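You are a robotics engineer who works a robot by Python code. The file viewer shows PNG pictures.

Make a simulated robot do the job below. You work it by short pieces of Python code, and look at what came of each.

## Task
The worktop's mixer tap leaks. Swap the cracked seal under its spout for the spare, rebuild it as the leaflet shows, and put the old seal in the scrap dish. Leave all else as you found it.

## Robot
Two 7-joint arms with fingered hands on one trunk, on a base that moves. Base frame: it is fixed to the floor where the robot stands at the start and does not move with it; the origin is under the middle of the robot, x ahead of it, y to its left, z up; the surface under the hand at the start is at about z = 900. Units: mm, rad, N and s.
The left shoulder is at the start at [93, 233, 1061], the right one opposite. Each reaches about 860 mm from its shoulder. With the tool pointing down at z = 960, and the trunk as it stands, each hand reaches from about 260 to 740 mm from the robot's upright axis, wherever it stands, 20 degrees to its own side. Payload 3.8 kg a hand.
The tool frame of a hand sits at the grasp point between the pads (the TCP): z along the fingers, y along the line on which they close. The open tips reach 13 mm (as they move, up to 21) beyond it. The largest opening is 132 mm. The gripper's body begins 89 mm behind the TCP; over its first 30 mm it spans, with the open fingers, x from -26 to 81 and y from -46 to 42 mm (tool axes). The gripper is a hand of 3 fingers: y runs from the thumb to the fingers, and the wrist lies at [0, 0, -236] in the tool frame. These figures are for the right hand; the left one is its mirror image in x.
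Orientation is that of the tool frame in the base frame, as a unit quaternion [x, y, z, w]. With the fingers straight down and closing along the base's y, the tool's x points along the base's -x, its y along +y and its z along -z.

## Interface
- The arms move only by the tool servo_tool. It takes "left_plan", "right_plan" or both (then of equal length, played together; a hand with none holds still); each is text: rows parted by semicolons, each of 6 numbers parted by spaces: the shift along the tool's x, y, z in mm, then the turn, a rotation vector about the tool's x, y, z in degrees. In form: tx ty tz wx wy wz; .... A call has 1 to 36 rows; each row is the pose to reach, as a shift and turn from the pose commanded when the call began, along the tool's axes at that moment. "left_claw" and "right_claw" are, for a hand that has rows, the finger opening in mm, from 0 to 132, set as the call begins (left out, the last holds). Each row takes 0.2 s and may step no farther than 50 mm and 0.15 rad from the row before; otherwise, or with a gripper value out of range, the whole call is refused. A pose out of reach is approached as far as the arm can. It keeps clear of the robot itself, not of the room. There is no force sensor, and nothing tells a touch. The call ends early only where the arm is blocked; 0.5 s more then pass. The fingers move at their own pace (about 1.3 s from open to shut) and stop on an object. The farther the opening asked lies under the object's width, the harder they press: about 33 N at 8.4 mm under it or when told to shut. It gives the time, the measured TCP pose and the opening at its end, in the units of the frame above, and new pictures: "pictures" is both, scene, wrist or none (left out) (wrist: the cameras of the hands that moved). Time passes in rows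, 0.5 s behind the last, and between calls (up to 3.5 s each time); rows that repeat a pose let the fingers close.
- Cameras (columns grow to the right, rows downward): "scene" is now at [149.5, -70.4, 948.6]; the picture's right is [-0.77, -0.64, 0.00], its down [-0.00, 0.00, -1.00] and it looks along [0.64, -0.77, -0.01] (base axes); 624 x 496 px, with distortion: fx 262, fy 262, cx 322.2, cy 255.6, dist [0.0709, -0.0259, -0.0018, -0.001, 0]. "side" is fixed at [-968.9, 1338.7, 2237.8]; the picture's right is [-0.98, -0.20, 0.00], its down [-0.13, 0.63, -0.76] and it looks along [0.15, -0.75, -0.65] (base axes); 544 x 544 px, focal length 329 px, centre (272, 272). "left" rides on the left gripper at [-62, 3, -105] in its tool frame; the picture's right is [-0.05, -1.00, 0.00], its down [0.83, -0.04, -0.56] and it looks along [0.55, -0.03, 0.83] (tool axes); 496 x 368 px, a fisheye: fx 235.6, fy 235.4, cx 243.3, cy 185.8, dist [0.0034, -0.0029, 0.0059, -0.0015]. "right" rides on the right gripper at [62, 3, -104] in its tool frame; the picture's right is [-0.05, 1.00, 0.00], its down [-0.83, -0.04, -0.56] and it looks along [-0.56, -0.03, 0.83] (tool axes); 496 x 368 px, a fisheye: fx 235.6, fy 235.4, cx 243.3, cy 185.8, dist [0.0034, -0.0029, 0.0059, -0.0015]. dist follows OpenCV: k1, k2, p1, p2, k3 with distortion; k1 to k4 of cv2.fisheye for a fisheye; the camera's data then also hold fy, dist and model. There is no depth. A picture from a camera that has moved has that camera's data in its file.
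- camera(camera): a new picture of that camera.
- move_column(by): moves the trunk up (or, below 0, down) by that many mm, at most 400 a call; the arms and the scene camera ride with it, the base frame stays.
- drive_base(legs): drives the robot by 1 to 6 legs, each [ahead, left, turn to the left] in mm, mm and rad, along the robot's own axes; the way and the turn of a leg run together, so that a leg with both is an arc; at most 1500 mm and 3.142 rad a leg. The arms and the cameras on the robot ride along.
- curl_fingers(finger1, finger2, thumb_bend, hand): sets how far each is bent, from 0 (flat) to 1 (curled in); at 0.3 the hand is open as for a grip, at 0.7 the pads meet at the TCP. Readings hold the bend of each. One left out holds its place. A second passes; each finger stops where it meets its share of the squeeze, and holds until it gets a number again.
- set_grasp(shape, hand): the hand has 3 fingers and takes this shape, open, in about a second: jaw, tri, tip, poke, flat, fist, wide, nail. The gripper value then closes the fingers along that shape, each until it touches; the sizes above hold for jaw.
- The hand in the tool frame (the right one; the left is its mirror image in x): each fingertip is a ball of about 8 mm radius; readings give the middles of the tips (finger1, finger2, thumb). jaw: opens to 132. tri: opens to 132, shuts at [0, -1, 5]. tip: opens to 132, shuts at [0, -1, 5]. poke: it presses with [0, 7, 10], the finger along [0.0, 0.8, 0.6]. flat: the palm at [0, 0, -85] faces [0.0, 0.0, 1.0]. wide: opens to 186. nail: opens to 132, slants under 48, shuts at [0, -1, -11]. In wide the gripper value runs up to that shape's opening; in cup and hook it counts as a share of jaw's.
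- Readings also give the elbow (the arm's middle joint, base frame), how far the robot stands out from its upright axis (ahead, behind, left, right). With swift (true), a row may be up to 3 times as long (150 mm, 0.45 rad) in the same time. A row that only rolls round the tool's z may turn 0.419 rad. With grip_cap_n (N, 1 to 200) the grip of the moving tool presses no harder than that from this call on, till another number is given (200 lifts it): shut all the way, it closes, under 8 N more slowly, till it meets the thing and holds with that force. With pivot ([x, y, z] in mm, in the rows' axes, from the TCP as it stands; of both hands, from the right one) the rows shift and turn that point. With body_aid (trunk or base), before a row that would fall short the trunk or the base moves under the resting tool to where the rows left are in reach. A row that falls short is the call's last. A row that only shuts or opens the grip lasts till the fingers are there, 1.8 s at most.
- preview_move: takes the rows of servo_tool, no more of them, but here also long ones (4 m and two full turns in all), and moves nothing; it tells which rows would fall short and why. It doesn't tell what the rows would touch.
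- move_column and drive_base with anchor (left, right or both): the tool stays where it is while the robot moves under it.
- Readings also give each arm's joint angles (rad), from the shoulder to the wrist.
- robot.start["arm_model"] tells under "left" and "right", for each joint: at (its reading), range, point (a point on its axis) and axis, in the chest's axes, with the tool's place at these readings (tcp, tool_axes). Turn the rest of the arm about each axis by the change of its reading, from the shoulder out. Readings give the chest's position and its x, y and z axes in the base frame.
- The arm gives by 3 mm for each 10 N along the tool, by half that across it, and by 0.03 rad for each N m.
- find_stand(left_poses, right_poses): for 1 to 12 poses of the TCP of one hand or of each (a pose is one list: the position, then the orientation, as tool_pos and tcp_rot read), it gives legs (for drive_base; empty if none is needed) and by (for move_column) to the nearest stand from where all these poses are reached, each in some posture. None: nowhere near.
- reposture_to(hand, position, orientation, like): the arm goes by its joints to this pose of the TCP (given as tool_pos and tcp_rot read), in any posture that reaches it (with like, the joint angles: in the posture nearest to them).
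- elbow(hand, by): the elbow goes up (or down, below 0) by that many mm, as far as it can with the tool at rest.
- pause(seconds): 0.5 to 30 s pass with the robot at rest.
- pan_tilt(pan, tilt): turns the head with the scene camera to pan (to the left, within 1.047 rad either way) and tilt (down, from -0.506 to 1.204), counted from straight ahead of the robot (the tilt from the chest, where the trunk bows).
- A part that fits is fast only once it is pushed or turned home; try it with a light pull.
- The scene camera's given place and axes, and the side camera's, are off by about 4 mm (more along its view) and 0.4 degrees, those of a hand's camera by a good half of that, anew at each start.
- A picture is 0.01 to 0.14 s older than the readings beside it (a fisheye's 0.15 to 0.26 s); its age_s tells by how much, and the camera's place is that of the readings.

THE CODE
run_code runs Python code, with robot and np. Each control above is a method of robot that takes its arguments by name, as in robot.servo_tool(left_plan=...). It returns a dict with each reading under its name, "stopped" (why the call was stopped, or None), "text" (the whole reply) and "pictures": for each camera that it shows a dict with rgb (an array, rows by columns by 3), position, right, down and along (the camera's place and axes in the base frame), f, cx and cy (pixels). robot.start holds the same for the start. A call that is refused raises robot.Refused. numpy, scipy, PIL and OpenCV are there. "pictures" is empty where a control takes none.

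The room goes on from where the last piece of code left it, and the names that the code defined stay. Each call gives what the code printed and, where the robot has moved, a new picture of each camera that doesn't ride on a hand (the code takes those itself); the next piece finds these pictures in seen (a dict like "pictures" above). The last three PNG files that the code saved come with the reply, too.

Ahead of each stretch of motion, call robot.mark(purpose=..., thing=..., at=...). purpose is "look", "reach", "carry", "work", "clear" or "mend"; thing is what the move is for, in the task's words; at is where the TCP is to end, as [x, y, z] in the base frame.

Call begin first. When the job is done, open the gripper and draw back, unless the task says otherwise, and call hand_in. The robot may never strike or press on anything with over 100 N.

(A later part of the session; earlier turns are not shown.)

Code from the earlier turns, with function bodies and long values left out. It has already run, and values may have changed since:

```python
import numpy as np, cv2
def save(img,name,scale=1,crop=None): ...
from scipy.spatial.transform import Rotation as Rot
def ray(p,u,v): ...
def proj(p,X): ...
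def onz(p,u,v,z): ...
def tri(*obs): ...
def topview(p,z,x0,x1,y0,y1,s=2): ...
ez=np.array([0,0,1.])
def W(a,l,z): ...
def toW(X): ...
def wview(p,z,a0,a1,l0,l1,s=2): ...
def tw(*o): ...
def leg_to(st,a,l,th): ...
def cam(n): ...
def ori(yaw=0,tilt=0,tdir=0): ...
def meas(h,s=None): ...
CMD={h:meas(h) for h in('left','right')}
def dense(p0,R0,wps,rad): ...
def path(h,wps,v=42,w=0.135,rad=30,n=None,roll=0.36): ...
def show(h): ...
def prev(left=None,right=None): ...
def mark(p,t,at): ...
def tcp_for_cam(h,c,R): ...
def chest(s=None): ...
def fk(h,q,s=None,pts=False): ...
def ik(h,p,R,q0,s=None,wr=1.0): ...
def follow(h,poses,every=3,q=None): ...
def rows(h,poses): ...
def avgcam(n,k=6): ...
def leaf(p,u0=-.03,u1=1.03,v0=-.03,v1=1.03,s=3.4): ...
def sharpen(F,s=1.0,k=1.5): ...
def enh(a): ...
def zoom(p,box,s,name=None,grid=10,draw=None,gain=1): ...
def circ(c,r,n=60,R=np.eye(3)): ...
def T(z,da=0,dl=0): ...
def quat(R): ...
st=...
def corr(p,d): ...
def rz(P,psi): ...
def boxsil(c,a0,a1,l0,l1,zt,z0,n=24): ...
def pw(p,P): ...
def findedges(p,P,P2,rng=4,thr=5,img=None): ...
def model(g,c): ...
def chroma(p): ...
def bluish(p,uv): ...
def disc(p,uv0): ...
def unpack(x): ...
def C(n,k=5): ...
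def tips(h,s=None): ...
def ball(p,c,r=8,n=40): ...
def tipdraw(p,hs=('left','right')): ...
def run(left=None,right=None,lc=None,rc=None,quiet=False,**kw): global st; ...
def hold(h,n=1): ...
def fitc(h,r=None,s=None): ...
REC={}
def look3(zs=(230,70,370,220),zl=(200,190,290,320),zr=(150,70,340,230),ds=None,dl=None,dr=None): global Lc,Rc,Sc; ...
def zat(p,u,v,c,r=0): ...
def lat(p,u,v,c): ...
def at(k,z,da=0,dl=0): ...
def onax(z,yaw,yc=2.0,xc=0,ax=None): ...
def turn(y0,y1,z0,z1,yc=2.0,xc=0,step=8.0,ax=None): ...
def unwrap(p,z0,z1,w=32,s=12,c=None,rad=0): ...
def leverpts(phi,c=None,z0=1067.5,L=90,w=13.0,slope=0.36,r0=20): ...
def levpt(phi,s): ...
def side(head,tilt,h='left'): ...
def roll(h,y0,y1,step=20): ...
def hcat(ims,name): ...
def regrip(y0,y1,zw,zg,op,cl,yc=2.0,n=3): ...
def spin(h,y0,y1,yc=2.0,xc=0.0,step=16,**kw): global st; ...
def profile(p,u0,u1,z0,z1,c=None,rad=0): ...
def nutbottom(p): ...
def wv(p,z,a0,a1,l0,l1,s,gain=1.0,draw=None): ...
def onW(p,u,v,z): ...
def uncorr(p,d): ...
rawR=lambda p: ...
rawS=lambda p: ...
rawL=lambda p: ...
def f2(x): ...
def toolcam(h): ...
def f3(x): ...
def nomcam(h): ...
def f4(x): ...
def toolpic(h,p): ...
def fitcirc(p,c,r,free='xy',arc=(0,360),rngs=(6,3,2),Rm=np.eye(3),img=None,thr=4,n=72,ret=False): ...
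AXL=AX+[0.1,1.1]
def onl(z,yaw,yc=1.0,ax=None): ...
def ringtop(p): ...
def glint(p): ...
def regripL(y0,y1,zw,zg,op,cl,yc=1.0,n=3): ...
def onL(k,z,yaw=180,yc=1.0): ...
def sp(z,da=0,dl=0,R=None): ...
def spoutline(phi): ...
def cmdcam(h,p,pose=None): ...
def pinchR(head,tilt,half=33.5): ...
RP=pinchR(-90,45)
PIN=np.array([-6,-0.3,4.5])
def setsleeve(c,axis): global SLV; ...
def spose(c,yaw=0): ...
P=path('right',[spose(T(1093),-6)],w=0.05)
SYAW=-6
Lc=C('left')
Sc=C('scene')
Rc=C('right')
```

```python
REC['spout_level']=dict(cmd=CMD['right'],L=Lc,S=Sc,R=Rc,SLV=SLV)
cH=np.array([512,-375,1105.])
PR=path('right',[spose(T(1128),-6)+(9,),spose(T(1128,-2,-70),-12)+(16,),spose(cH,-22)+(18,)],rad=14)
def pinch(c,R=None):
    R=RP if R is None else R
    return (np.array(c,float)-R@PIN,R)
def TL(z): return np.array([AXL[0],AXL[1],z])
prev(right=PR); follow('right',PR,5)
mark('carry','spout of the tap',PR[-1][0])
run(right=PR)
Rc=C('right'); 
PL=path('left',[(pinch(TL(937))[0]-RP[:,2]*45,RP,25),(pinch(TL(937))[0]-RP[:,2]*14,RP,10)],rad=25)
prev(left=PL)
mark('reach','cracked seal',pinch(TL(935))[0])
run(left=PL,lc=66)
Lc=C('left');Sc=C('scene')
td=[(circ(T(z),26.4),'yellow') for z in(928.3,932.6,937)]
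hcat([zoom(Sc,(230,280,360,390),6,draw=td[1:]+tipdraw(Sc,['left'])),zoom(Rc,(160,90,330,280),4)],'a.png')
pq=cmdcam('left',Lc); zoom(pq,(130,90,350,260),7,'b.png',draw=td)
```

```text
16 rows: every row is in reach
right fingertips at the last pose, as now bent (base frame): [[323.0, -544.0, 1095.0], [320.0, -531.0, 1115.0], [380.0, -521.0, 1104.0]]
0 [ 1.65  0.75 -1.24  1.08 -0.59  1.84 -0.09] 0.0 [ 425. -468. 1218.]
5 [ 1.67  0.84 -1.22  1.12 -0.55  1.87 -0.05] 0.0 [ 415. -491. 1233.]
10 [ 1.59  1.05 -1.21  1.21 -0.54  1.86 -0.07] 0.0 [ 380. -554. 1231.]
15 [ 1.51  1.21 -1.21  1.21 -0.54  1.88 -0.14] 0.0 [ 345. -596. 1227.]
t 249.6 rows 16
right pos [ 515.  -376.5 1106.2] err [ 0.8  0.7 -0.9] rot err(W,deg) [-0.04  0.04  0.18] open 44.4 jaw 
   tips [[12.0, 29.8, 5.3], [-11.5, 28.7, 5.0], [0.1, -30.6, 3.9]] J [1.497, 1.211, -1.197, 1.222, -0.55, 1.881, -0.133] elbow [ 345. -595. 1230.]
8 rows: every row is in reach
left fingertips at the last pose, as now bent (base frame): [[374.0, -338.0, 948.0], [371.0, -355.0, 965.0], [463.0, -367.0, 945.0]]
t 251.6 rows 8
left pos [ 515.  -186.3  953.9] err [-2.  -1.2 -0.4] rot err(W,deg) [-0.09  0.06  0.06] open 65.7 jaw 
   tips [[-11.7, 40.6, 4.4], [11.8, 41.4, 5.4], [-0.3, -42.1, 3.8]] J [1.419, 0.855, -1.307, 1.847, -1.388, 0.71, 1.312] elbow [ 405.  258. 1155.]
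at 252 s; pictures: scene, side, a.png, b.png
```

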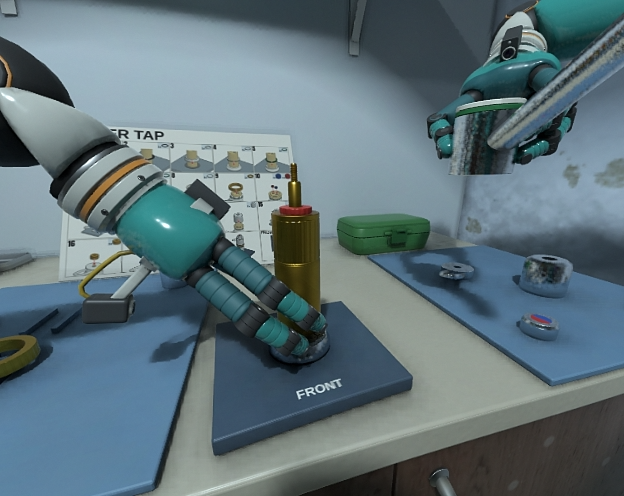

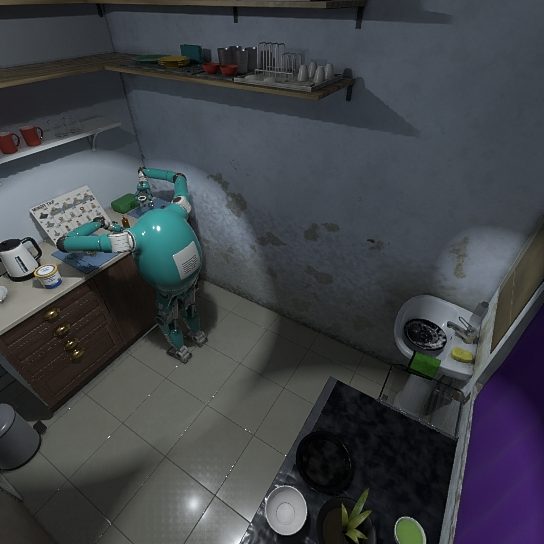

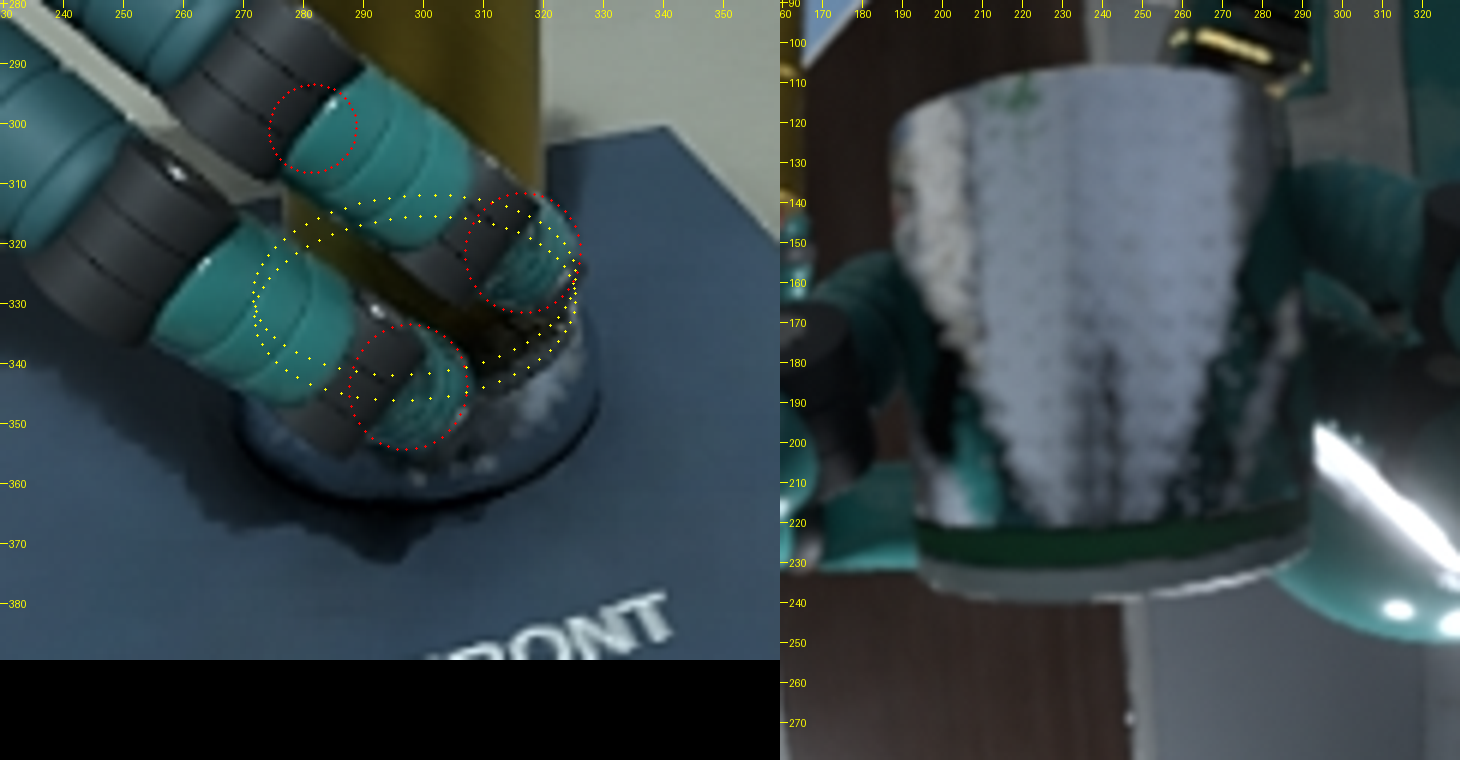

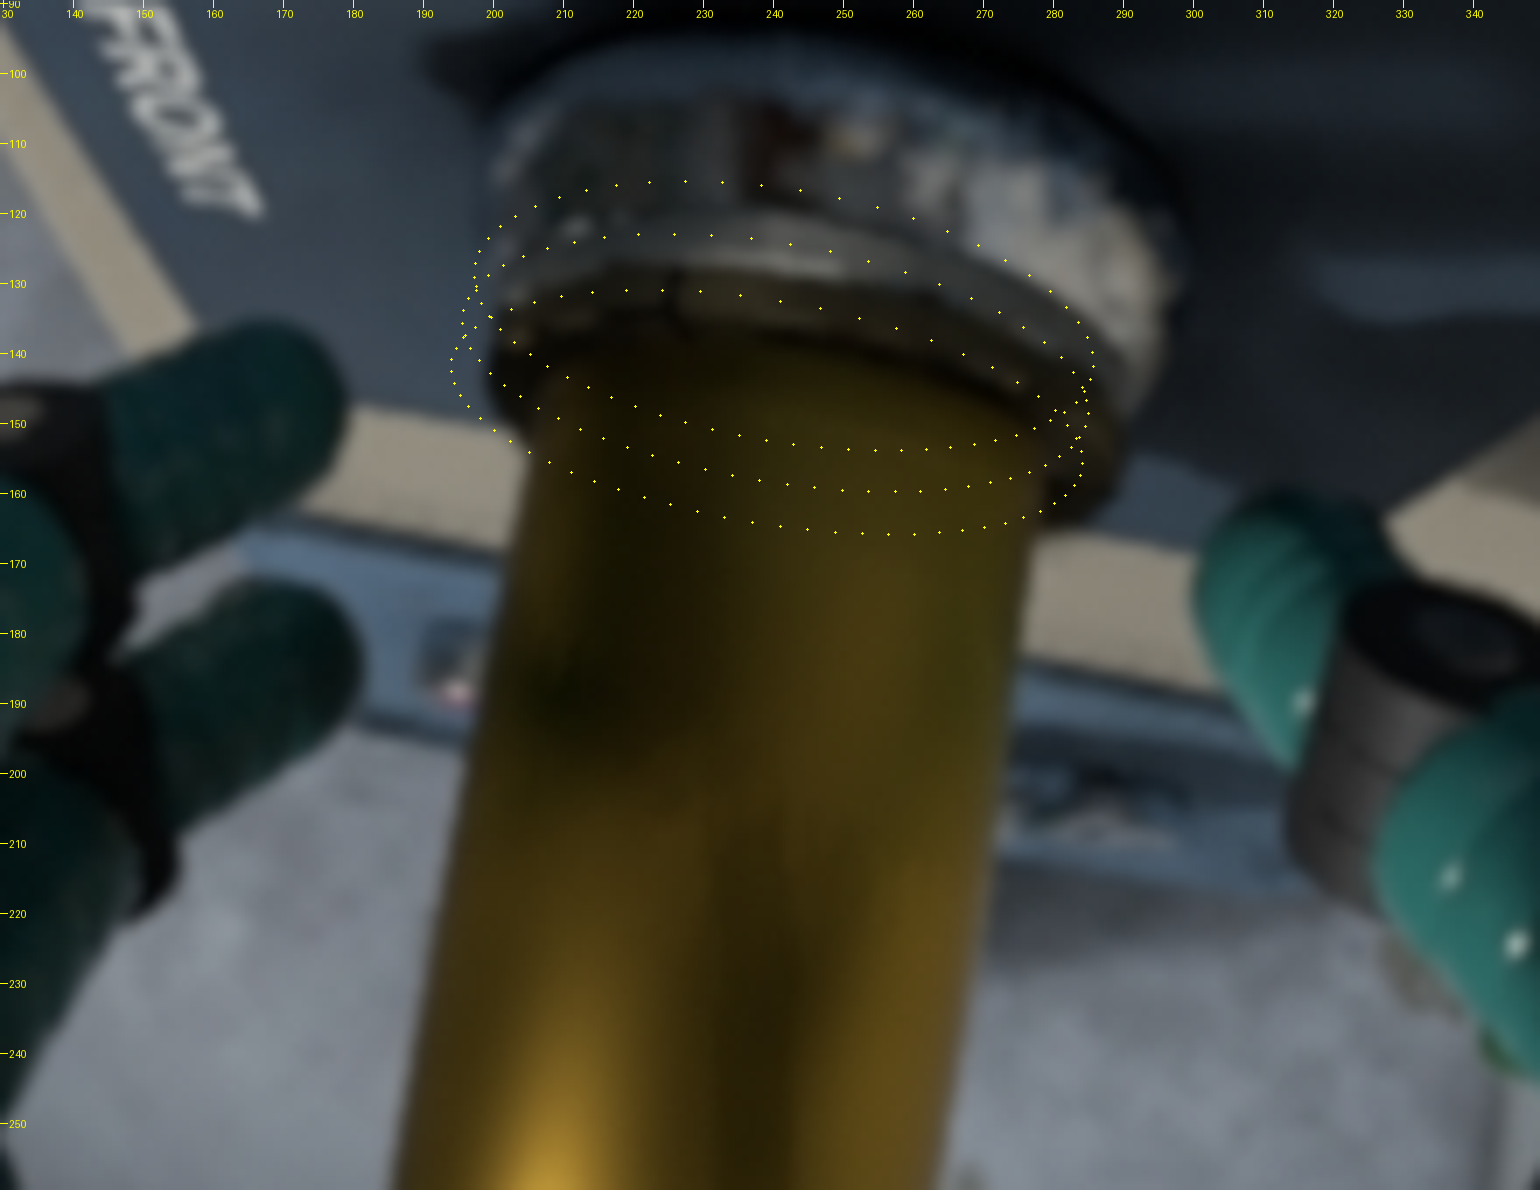

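```python
tp=toolpic('left',Lc)
print([pw(tp,t) for t in st['left_fingertips']])
OFFP=np.array([2.4,0,1.7])
run(left=path('left',[pinch(TL(936.5)+OFFP)],v=6),lc=61)
Lc=C('left',8);Sc=C('scene')
tp=toolpic('left',Lc); tt=np.array(st['left_fingertips'])
ln=np.linspace(tt[0],tt[2],40)
zoom(tp,(140,110,340,220),9,'b.png',draw=[(ln,'red')]+[(ball(tp,c),'cyan') for c in tt],gain=1.8)
zoom(Sc,(230,280,360,390),6,'a.png',draw=td[1:]+tipdraw(Sc,['left']))
```

```text
[array([162.017, 150.408]), array([166.261, 186.16 ]), array([313.665, 175.348])]
t 252.8 rows 4
left pos [ 519.2 -196.5  946.3] err [-0.2 -1.5  0.7] rot err(W,deg) [-0.09  0.06  0.06] open 60.9 jaw 
   tips [[-13.1, 38.2, 5.5], [12.1, 39.0, 5.4], [0.3, -40.0, 4.3]] J [1.417, 0.819, -1.319, 1.817, -1.405, 0.7, 1.319] elbow [ 410.  246. 1152.]
at 253 s; pictures: scene, side, b.png, a.png
```

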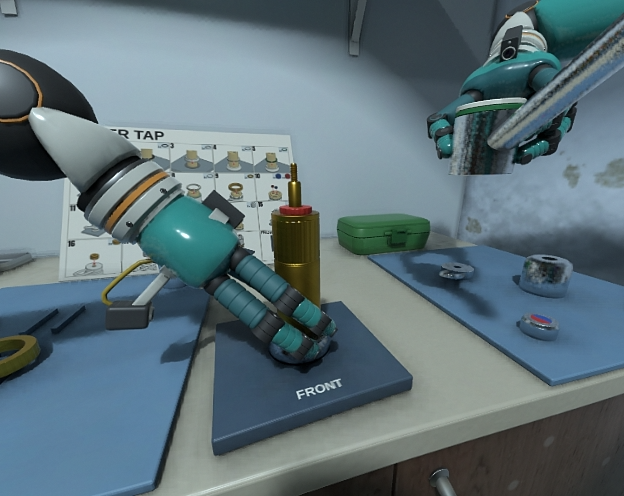

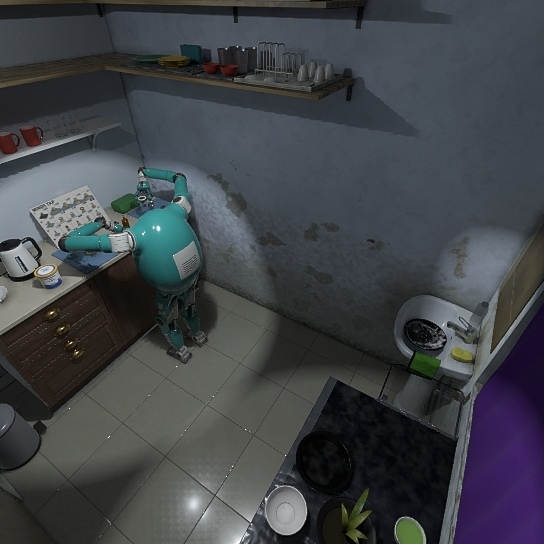

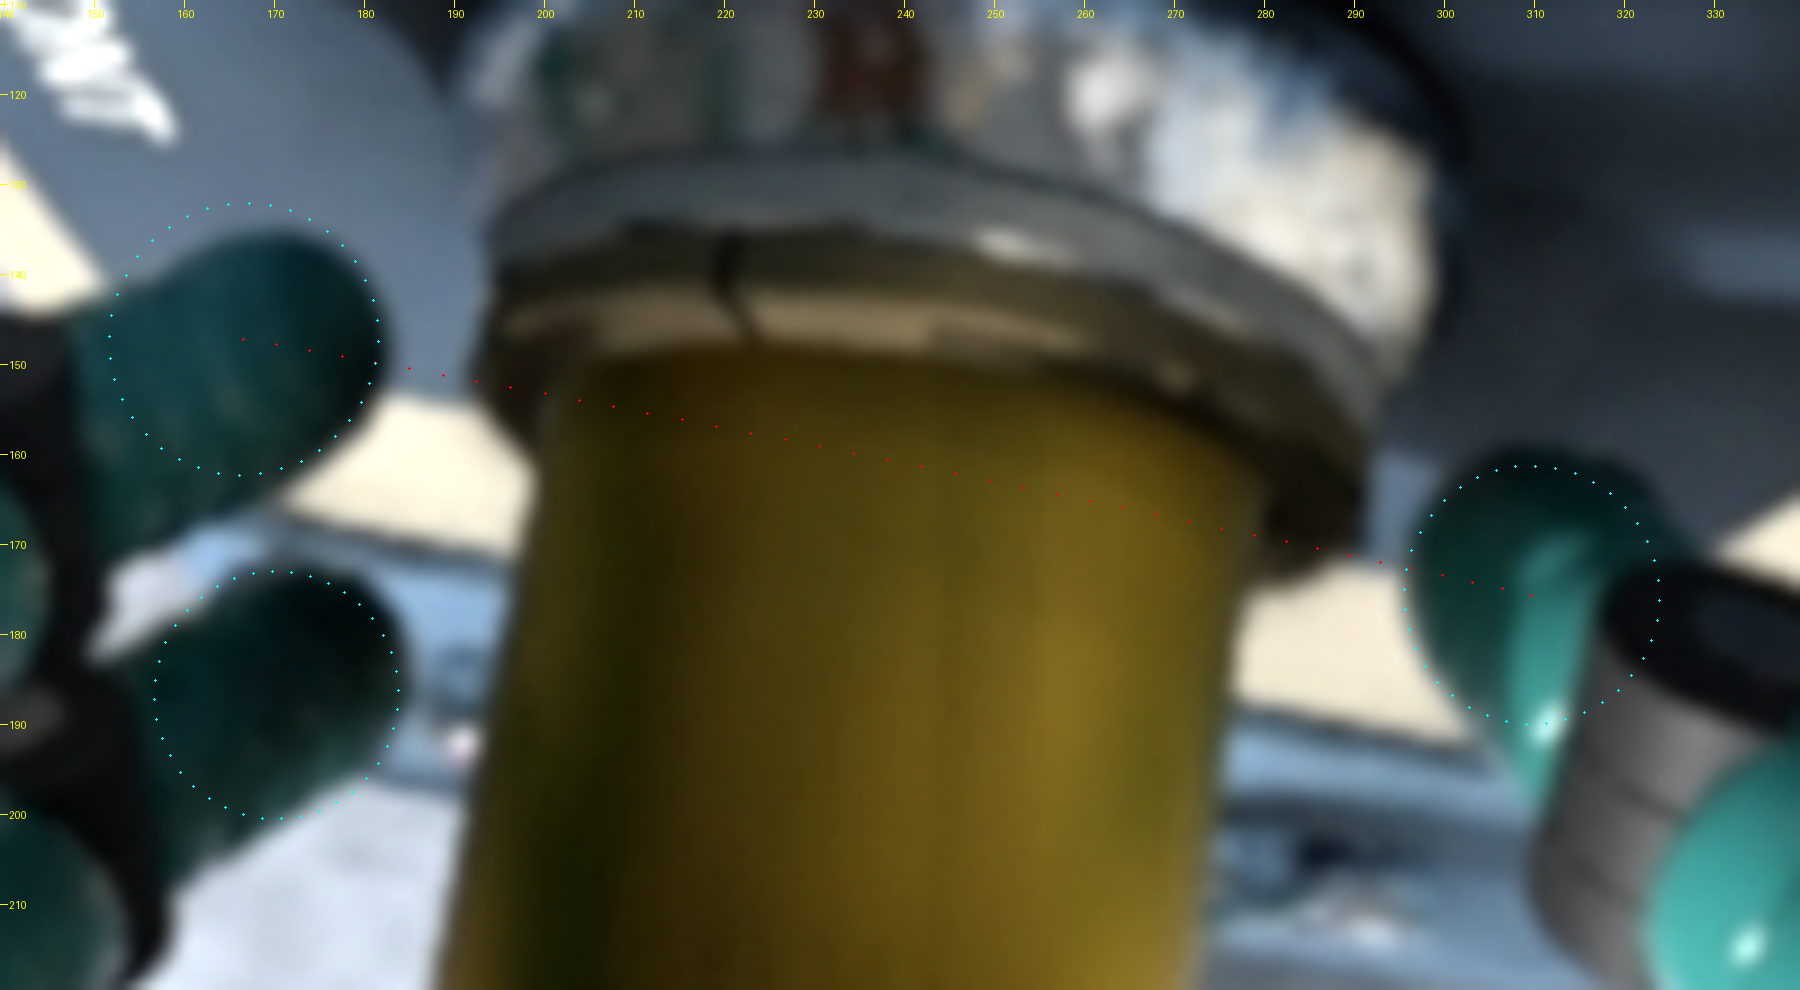

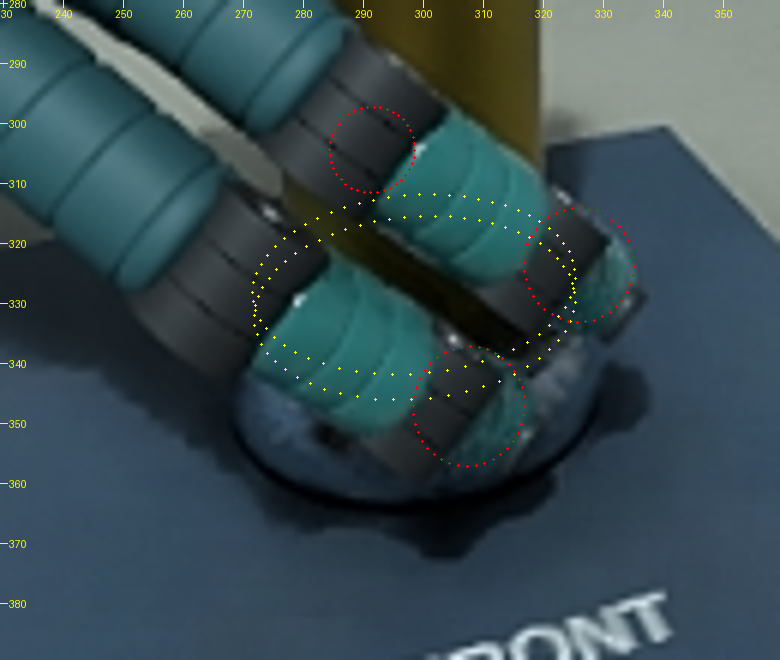

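```python
print(tips('left'))
OFFP=np.array([3.3,0.8,-0.5])
mark('carry','cracked seal',pinch(TL(1100))[0])
run(left=[pinch(TL(936.5)+OFFP)],quiet=True)
run(left=hold('left',3),lc=46,grip_cap_n=10)
print(tips('left'))
Lc=C('left',8)
tp=toolpic('left',Lc); zoom(tp,(140,110,340,220),9,'b.png',gain=1.8)
```

```text
[[ 479.251 -196.079  938.097]
 [ 482.943 -213.617  955.831]
 [ 558.587 -194.729  938.437]]
t 255.1 rows 3
left pos [ 518.3 -195.5  943.3] err [-2.  -1.3 -0.1] rot err(W,deg) [-0.09  0.06  0.06] open 40.6 jaw 
   tips [[-12.0, 29.3, 4.4], [12.1, 27.2, 5.0], [-0.2, -29.4, 4.0]] J [1.414, 0.819, -1.319, 1.813, -1.403, 0.698, 1.311] elbow [ 410.  247. 1151.]
[[ 487.319 -193.997  935.52 ]
 [ 493.669 -210.902  951.628]
 [ 547.181 -194.547  936.635]]
at 256 s; pictures: scene, side, b.png
```

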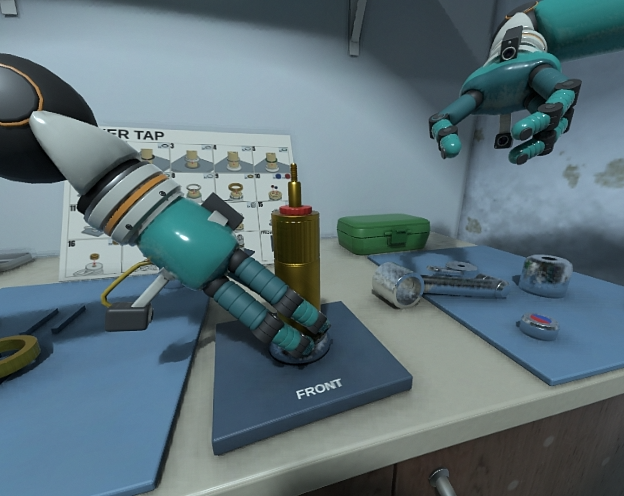

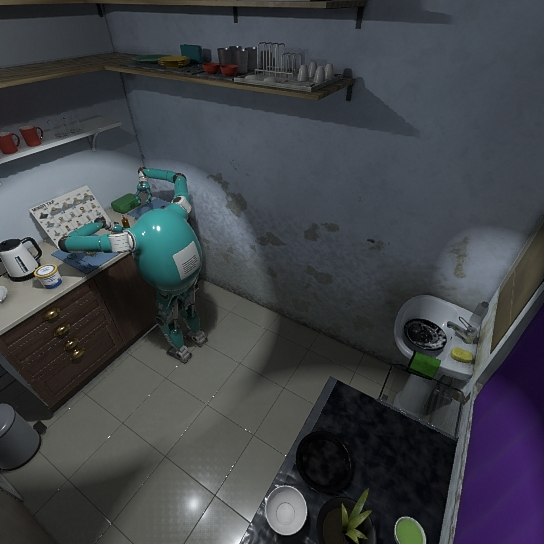

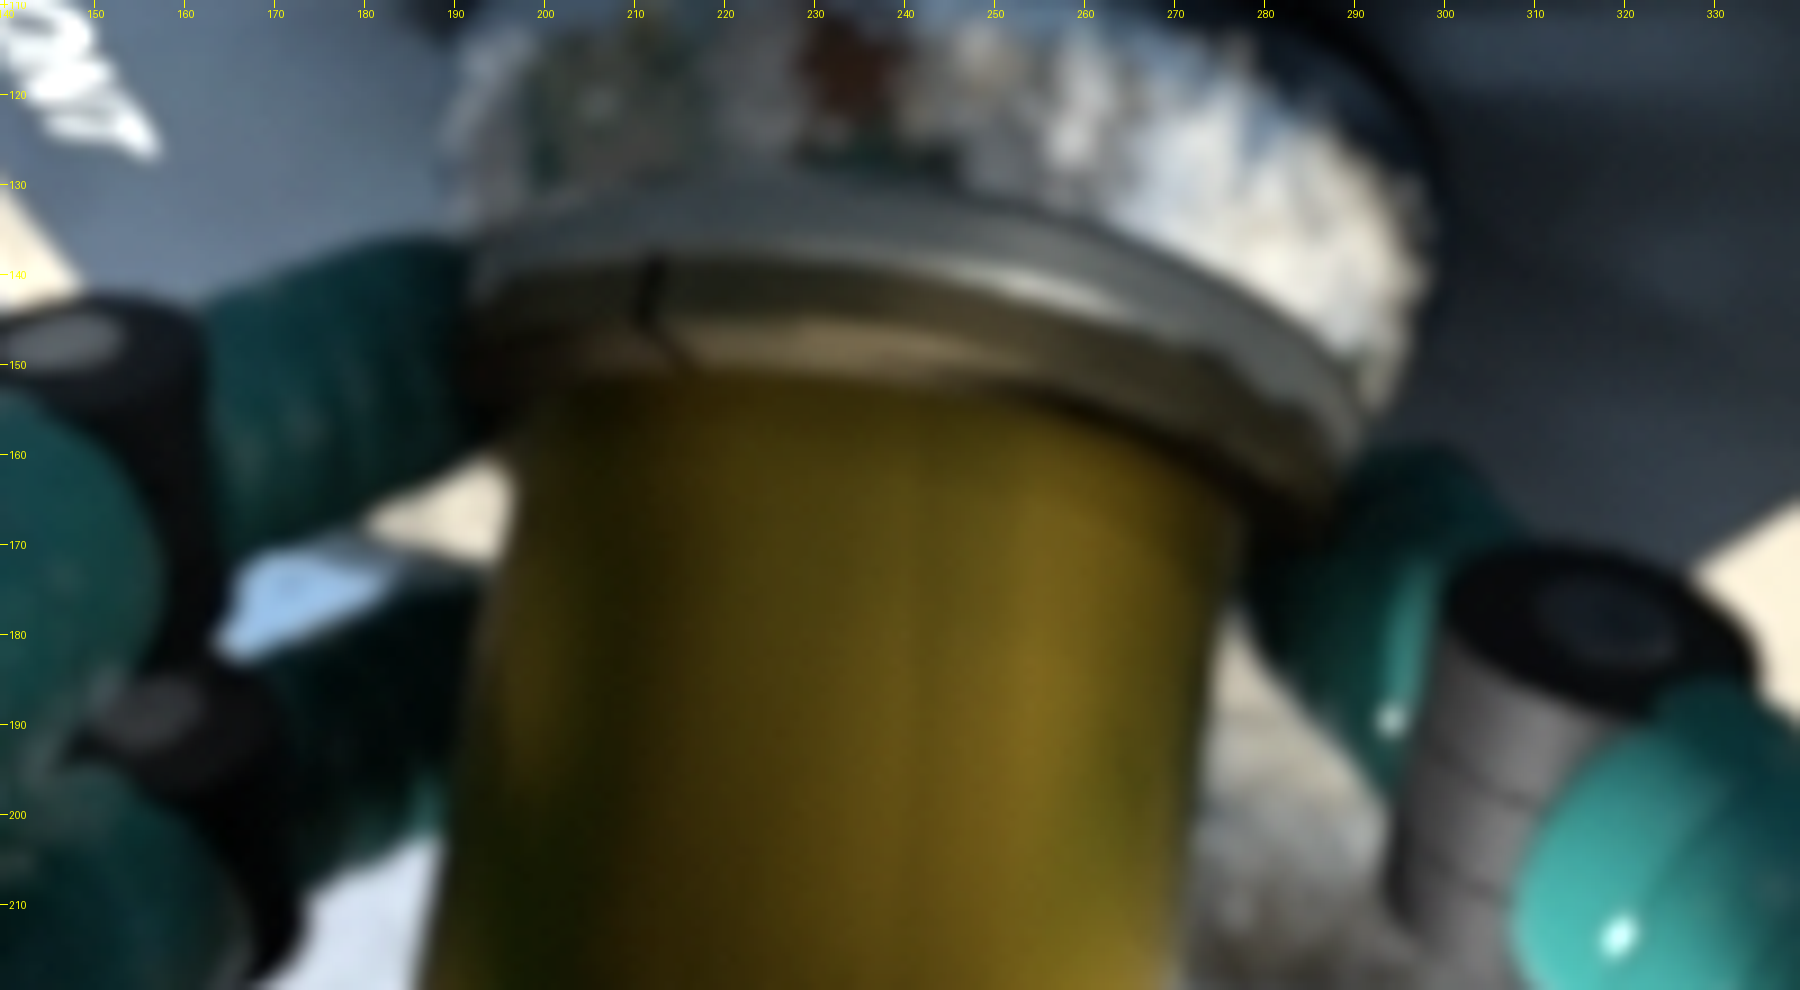

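```python
show('right')
Sc=C('scene',8);Rc=C('right',8)
zoom(Sc,(330,200,624,400),6,'a.png',gain=1.3)
save(Rc['rgb'],'b.png',2)
save(seen['side']['rgb'],'c.png',5,(60,170,260,400))
```

```text
right pos [ 513.9 -377.1 1106.9] err [-0.3  0.1 -0.2] rot err(W,deg) [0.   0.19 0.15] open 35.6 jaw 
   tips [[11.8, 25.4, 4.8], [-12.4, 25.0, 4.8], [0.2, -26.7, 3.7]] J [1.497, 1.21, -1.197, 1.216, -0.546, 1.885, -0.131] elbow [ 343. -594. 1226.]
at 256 s; pictures: a.png, b.png, c.png
```

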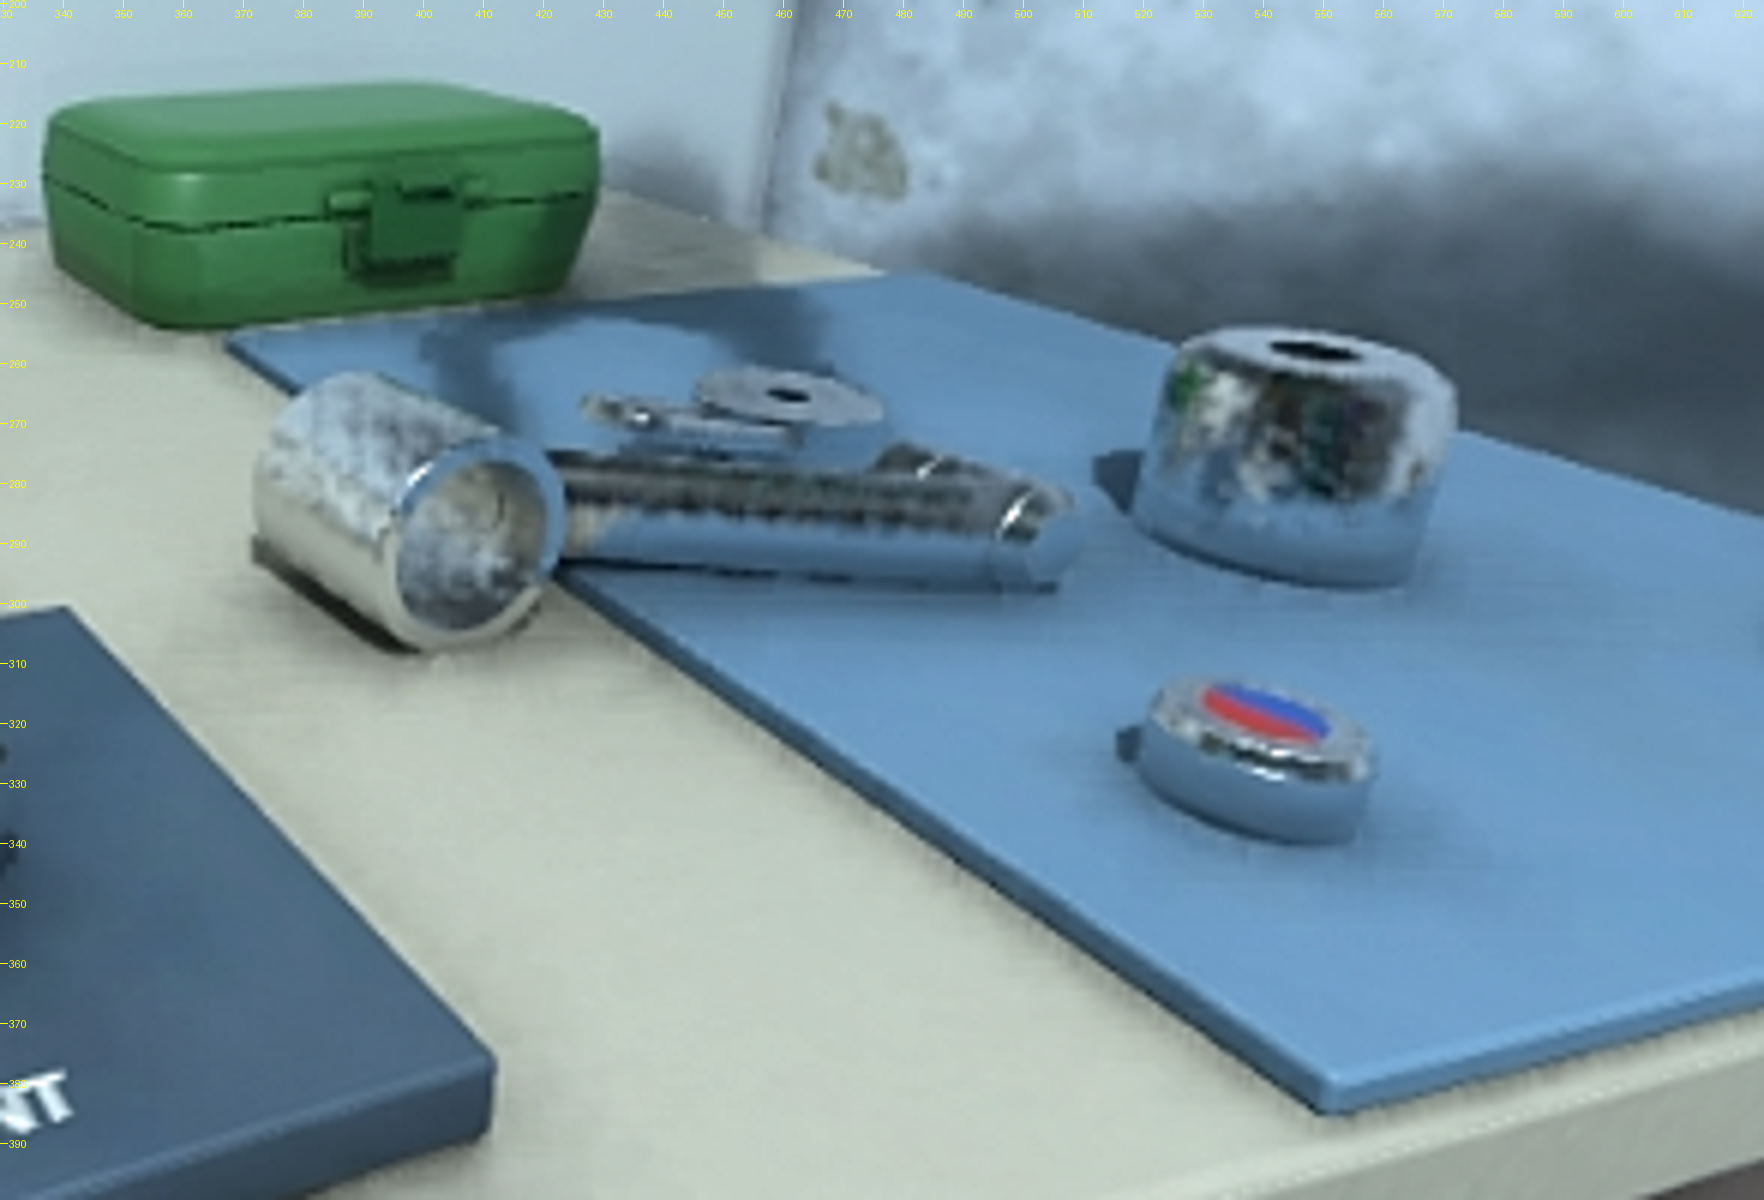

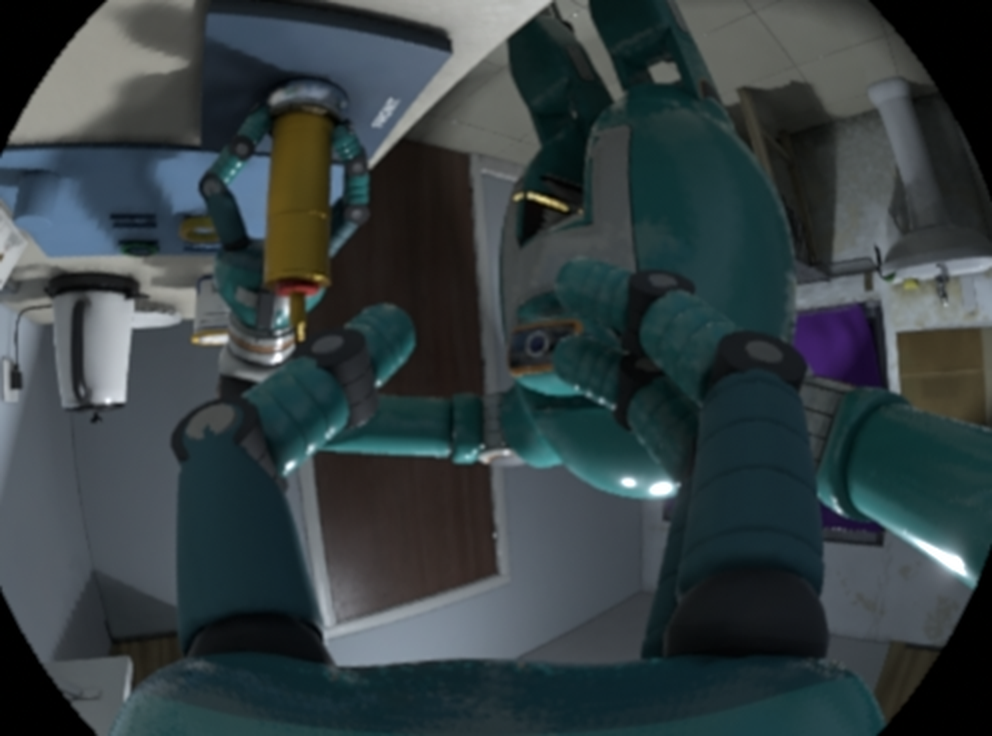

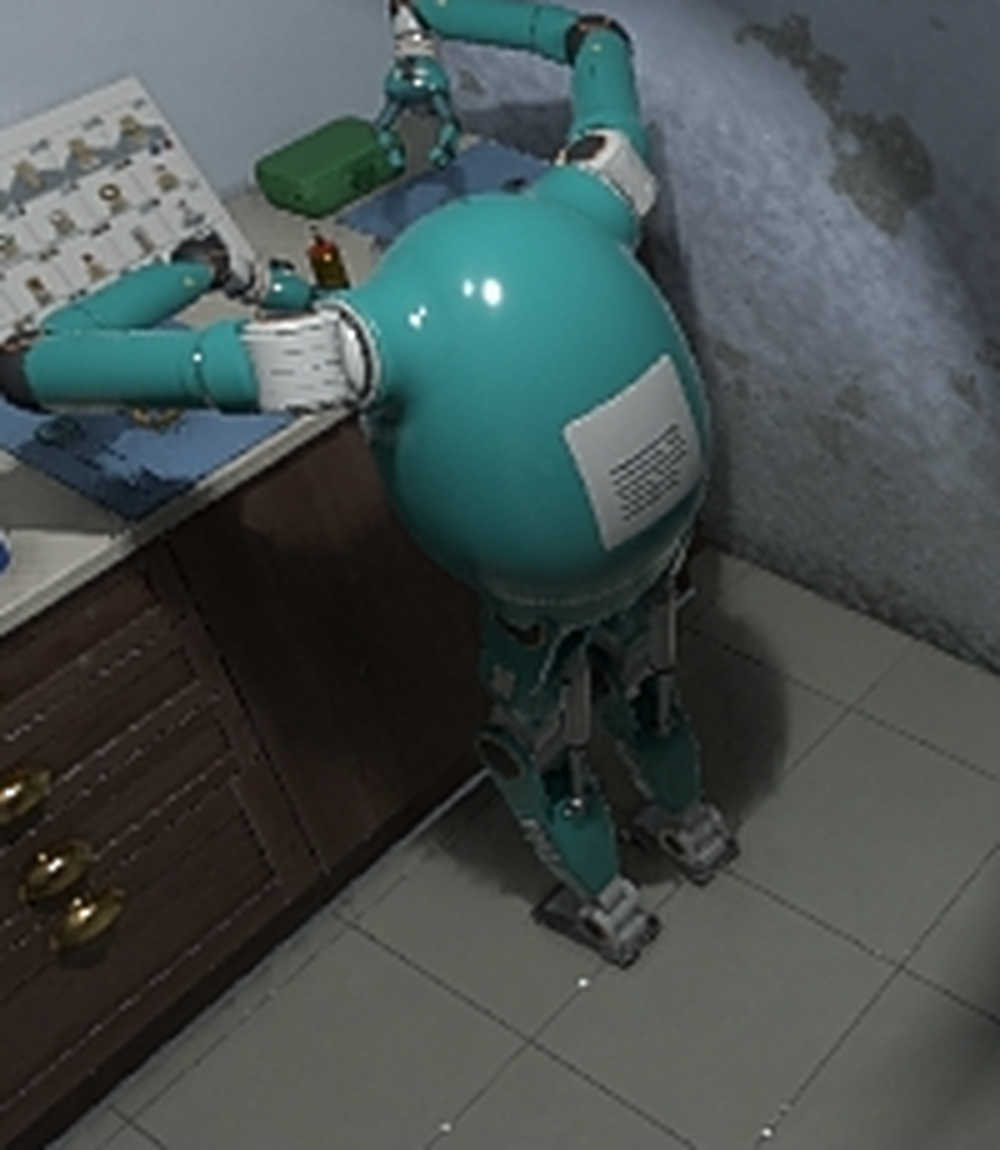

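```python
import inspect
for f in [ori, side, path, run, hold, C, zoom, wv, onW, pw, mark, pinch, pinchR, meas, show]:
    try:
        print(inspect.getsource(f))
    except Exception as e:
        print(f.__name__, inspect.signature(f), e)
```

```text
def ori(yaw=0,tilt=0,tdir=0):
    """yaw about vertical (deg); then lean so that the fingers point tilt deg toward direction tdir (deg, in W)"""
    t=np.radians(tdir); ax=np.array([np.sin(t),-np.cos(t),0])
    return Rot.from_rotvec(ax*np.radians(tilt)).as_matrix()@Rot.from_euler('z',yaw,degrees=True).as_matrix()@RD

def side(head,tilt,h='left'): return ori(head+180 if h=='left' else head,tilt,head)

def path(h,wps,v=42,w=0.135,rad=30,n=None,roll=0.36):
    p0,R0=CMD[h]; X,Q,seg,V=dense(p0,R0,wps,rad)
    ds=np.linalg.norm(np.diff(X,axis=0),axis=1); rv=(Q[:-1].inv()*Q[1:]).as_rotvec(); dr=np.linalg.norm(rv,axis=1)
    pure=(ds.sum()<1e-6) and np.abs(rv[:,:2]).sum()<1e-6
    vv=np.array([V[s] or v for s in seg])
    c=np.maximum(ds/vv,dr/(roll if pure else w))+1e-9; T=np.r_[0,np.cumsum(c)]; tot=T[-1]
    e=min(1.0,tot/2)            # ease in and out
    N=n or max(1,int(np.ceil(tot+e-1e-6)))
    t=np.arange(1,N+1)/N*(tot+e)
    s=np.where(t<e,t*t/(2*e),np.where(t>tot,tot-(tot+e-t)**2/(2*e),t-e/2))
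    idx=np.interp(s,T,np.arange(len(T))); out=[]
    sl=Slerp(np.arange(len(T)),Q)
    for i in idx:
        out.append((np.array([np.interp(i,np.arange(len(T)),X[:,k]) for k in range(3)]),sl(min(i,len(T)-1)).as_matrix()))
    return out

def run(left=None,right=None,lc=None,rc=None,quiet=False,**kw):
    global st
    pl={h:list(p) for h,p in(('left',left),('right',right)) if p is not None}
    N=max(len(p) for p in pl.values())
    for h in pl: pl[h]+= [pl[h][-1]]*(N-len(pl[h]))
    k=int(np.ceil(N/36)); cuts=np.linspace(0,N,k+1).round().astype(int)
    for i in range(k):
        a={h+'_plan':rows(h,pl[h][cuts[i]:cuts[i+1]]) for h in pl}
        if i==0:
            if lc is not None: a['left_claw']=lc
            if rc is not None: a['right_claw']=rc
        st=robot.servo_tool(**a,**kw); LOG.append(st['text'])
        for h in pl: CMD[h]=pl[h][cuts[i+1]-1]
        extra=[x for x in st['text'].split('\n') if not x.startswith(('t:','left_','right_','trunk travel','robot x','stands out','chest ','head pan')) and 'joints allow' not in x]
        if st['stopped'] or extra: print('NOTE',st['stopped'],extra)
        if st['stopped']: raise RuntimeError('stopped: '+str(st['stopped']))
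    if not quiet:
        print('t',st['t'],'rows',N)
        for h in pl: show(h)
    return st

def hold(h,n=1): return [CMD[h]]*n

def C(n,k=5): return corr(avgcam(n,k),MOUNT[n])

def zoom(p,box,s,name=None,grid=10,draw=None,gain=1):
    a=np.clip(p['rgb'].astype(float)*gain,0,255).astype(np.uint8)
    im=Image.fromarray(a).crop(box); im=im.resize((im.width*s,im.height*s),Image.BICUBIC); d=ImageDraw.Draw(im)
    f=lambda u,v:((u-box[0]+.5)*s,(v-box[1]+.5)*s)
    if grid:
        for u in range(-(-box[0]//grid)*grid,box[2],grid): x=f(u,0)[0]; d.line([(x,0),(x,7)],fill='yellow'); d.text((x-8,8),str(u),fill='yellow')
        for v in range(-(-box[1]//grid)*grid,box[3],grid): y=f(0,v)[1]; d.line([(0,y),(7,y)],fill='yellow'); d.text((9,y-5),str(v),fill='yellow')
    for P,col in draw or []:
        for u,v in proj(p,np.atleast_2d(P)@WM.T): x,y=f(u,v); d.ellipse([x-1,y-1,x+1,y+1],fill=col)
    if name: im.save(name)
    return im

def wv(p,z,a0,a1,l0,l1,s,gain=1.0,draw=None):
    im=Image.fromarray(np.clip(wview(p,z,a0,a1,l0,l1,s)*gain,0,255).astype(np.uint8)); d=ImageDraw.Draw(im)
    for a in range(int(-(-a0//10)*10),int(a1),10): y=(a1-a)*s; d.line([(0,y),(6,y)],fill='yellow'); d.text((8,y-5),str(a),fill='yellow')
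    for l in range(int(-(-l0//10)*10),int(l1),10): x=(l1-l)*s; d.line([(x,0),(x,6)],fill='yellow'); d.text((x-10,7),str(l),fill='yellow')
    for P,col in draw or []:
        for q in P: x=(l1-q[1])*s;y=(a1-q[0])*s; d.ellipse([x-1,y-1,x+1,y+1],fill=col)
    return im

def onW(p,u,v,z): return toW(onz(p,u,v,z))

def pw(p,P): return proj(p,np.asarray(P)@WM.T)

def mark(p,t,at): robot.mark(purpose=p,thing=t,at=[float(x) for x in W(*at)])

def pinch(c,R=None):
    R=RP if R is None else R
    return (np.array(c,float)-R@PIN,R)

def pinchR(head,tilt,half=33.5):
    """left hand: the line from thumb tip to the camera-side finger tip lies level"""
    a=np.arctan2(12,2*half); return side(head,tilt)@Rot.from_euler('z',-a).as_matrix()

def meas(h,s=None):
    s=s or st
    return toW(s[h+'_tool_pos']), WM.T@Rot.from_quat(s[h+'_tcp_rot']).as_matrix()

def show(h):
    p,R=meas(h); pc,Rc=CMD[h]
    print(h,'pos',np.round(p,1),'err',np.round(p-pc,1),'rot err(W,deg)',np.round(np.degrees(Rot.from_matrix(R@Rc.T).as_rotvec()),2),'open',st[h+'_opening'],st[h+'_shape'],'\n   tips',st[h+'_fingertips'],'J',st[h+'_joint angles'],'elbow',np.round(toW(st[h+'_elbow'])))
at 256 s; pictures: none, as the robot has not moved
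```

```python
P0={n:C(n,6) for n in ['scene','side','left','right']}
zoom(P0['scene'],(0,0,624,496),3,'a.png',grid=50)
zoom(P0['side'],(0,0,544,544),3,'b.png',grid=50)
hcat([zoom(P0['left'],(0,0,496,368),2,grid=50),zoom(P0['right'],(0,0,496,368),2,grid=50)],'c.png')
print(st['text'])
```

```text
Traceback (most recent call last):
  File "code81", line 2, in <module>
    P0={n:C(n,6) for n in ['scene','side','left','right']}
          ~^^^^^
  File "code20", line 3, in C
    def C(n,k=5): return corr(avgcam(n,k),MOUNT[n])
                                          ~~~~~^^^
KeyError: 'side'
at 256 s; pictures: none, as the robot has not moved
```

```python
P0={n:C(n,6) for n in ['scene','left','right']}
P0['side']=avgcam('side',10)
zoom(P0['scene'],(0,0,624,496),3,'a.png',grid=50)
zoom(P0['side'],(0,0,544,544),3,'b.png',grid=50)
hcat([zoom(P0['left'],(0,0,496,368),2,grid=50),zoom(P0['right'],(0,0,496,368),2,grid=50)],'c.png')
print(st['text'])
```

```text
t: 255.1
left_tool_pos: [418.0, -363.5, 943.3]
left_tcp_rot: [-0.593, 0.708, -0.19, -0.333]
left_opening: 40.6
left_shape: jaw
left_bend: [0.57, 0.58, 0.58]
left_fingertips: [[-12.0, 29.3, 4.4], [12.1, 27.2, 5.0], [-0.2, -29.4, 4.0]]
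left_joint angles: [1.414, 0.819, -1.319, 1.813, -1.403, 0.698, 1.311]
left_elbow: [470.0, 89.1, 1151.3]
right_tool_pos: [350.8, -532.2, 1106.9]
right_tcp_rot: [0.715, -0.528, -0.377, -0.259]
right_opening: 35.6
right_shape: jaw
right_bend: [0.6, 0.6, 0.59]
right_fingertips: [[11.8, 25.4, 4.8], [-12.4, 25.0, 4.8], [0.2, -26.7, 3.7]]
right_joint angles: [1.497, 1.21, -1.197, 1.216, -0.546, 1.885, -0.131]
right_elbow: [115.1, -675.8, 1226.3]
left joints allow a turn about the tool's z of: [4.189, -3.665]
trunk travel left (down, up): [-477.0, 4.0]
robot x, y, heading: [41.8, -154.6, -0.357]
stands out: [603.0, 280.0, 441.0, 531.0]
chest position: [26.7, -147.8, 1180.2]
chest axes: [[0.9272, -0.347, -0.1413], [0.3505, 0.9366, 0.0001], [0.1323, -0.0496, 0.99]]
head pan, tilt: [-0.269, 0.3]
at 256 s; pictures: a.png, b.png, c.png
```

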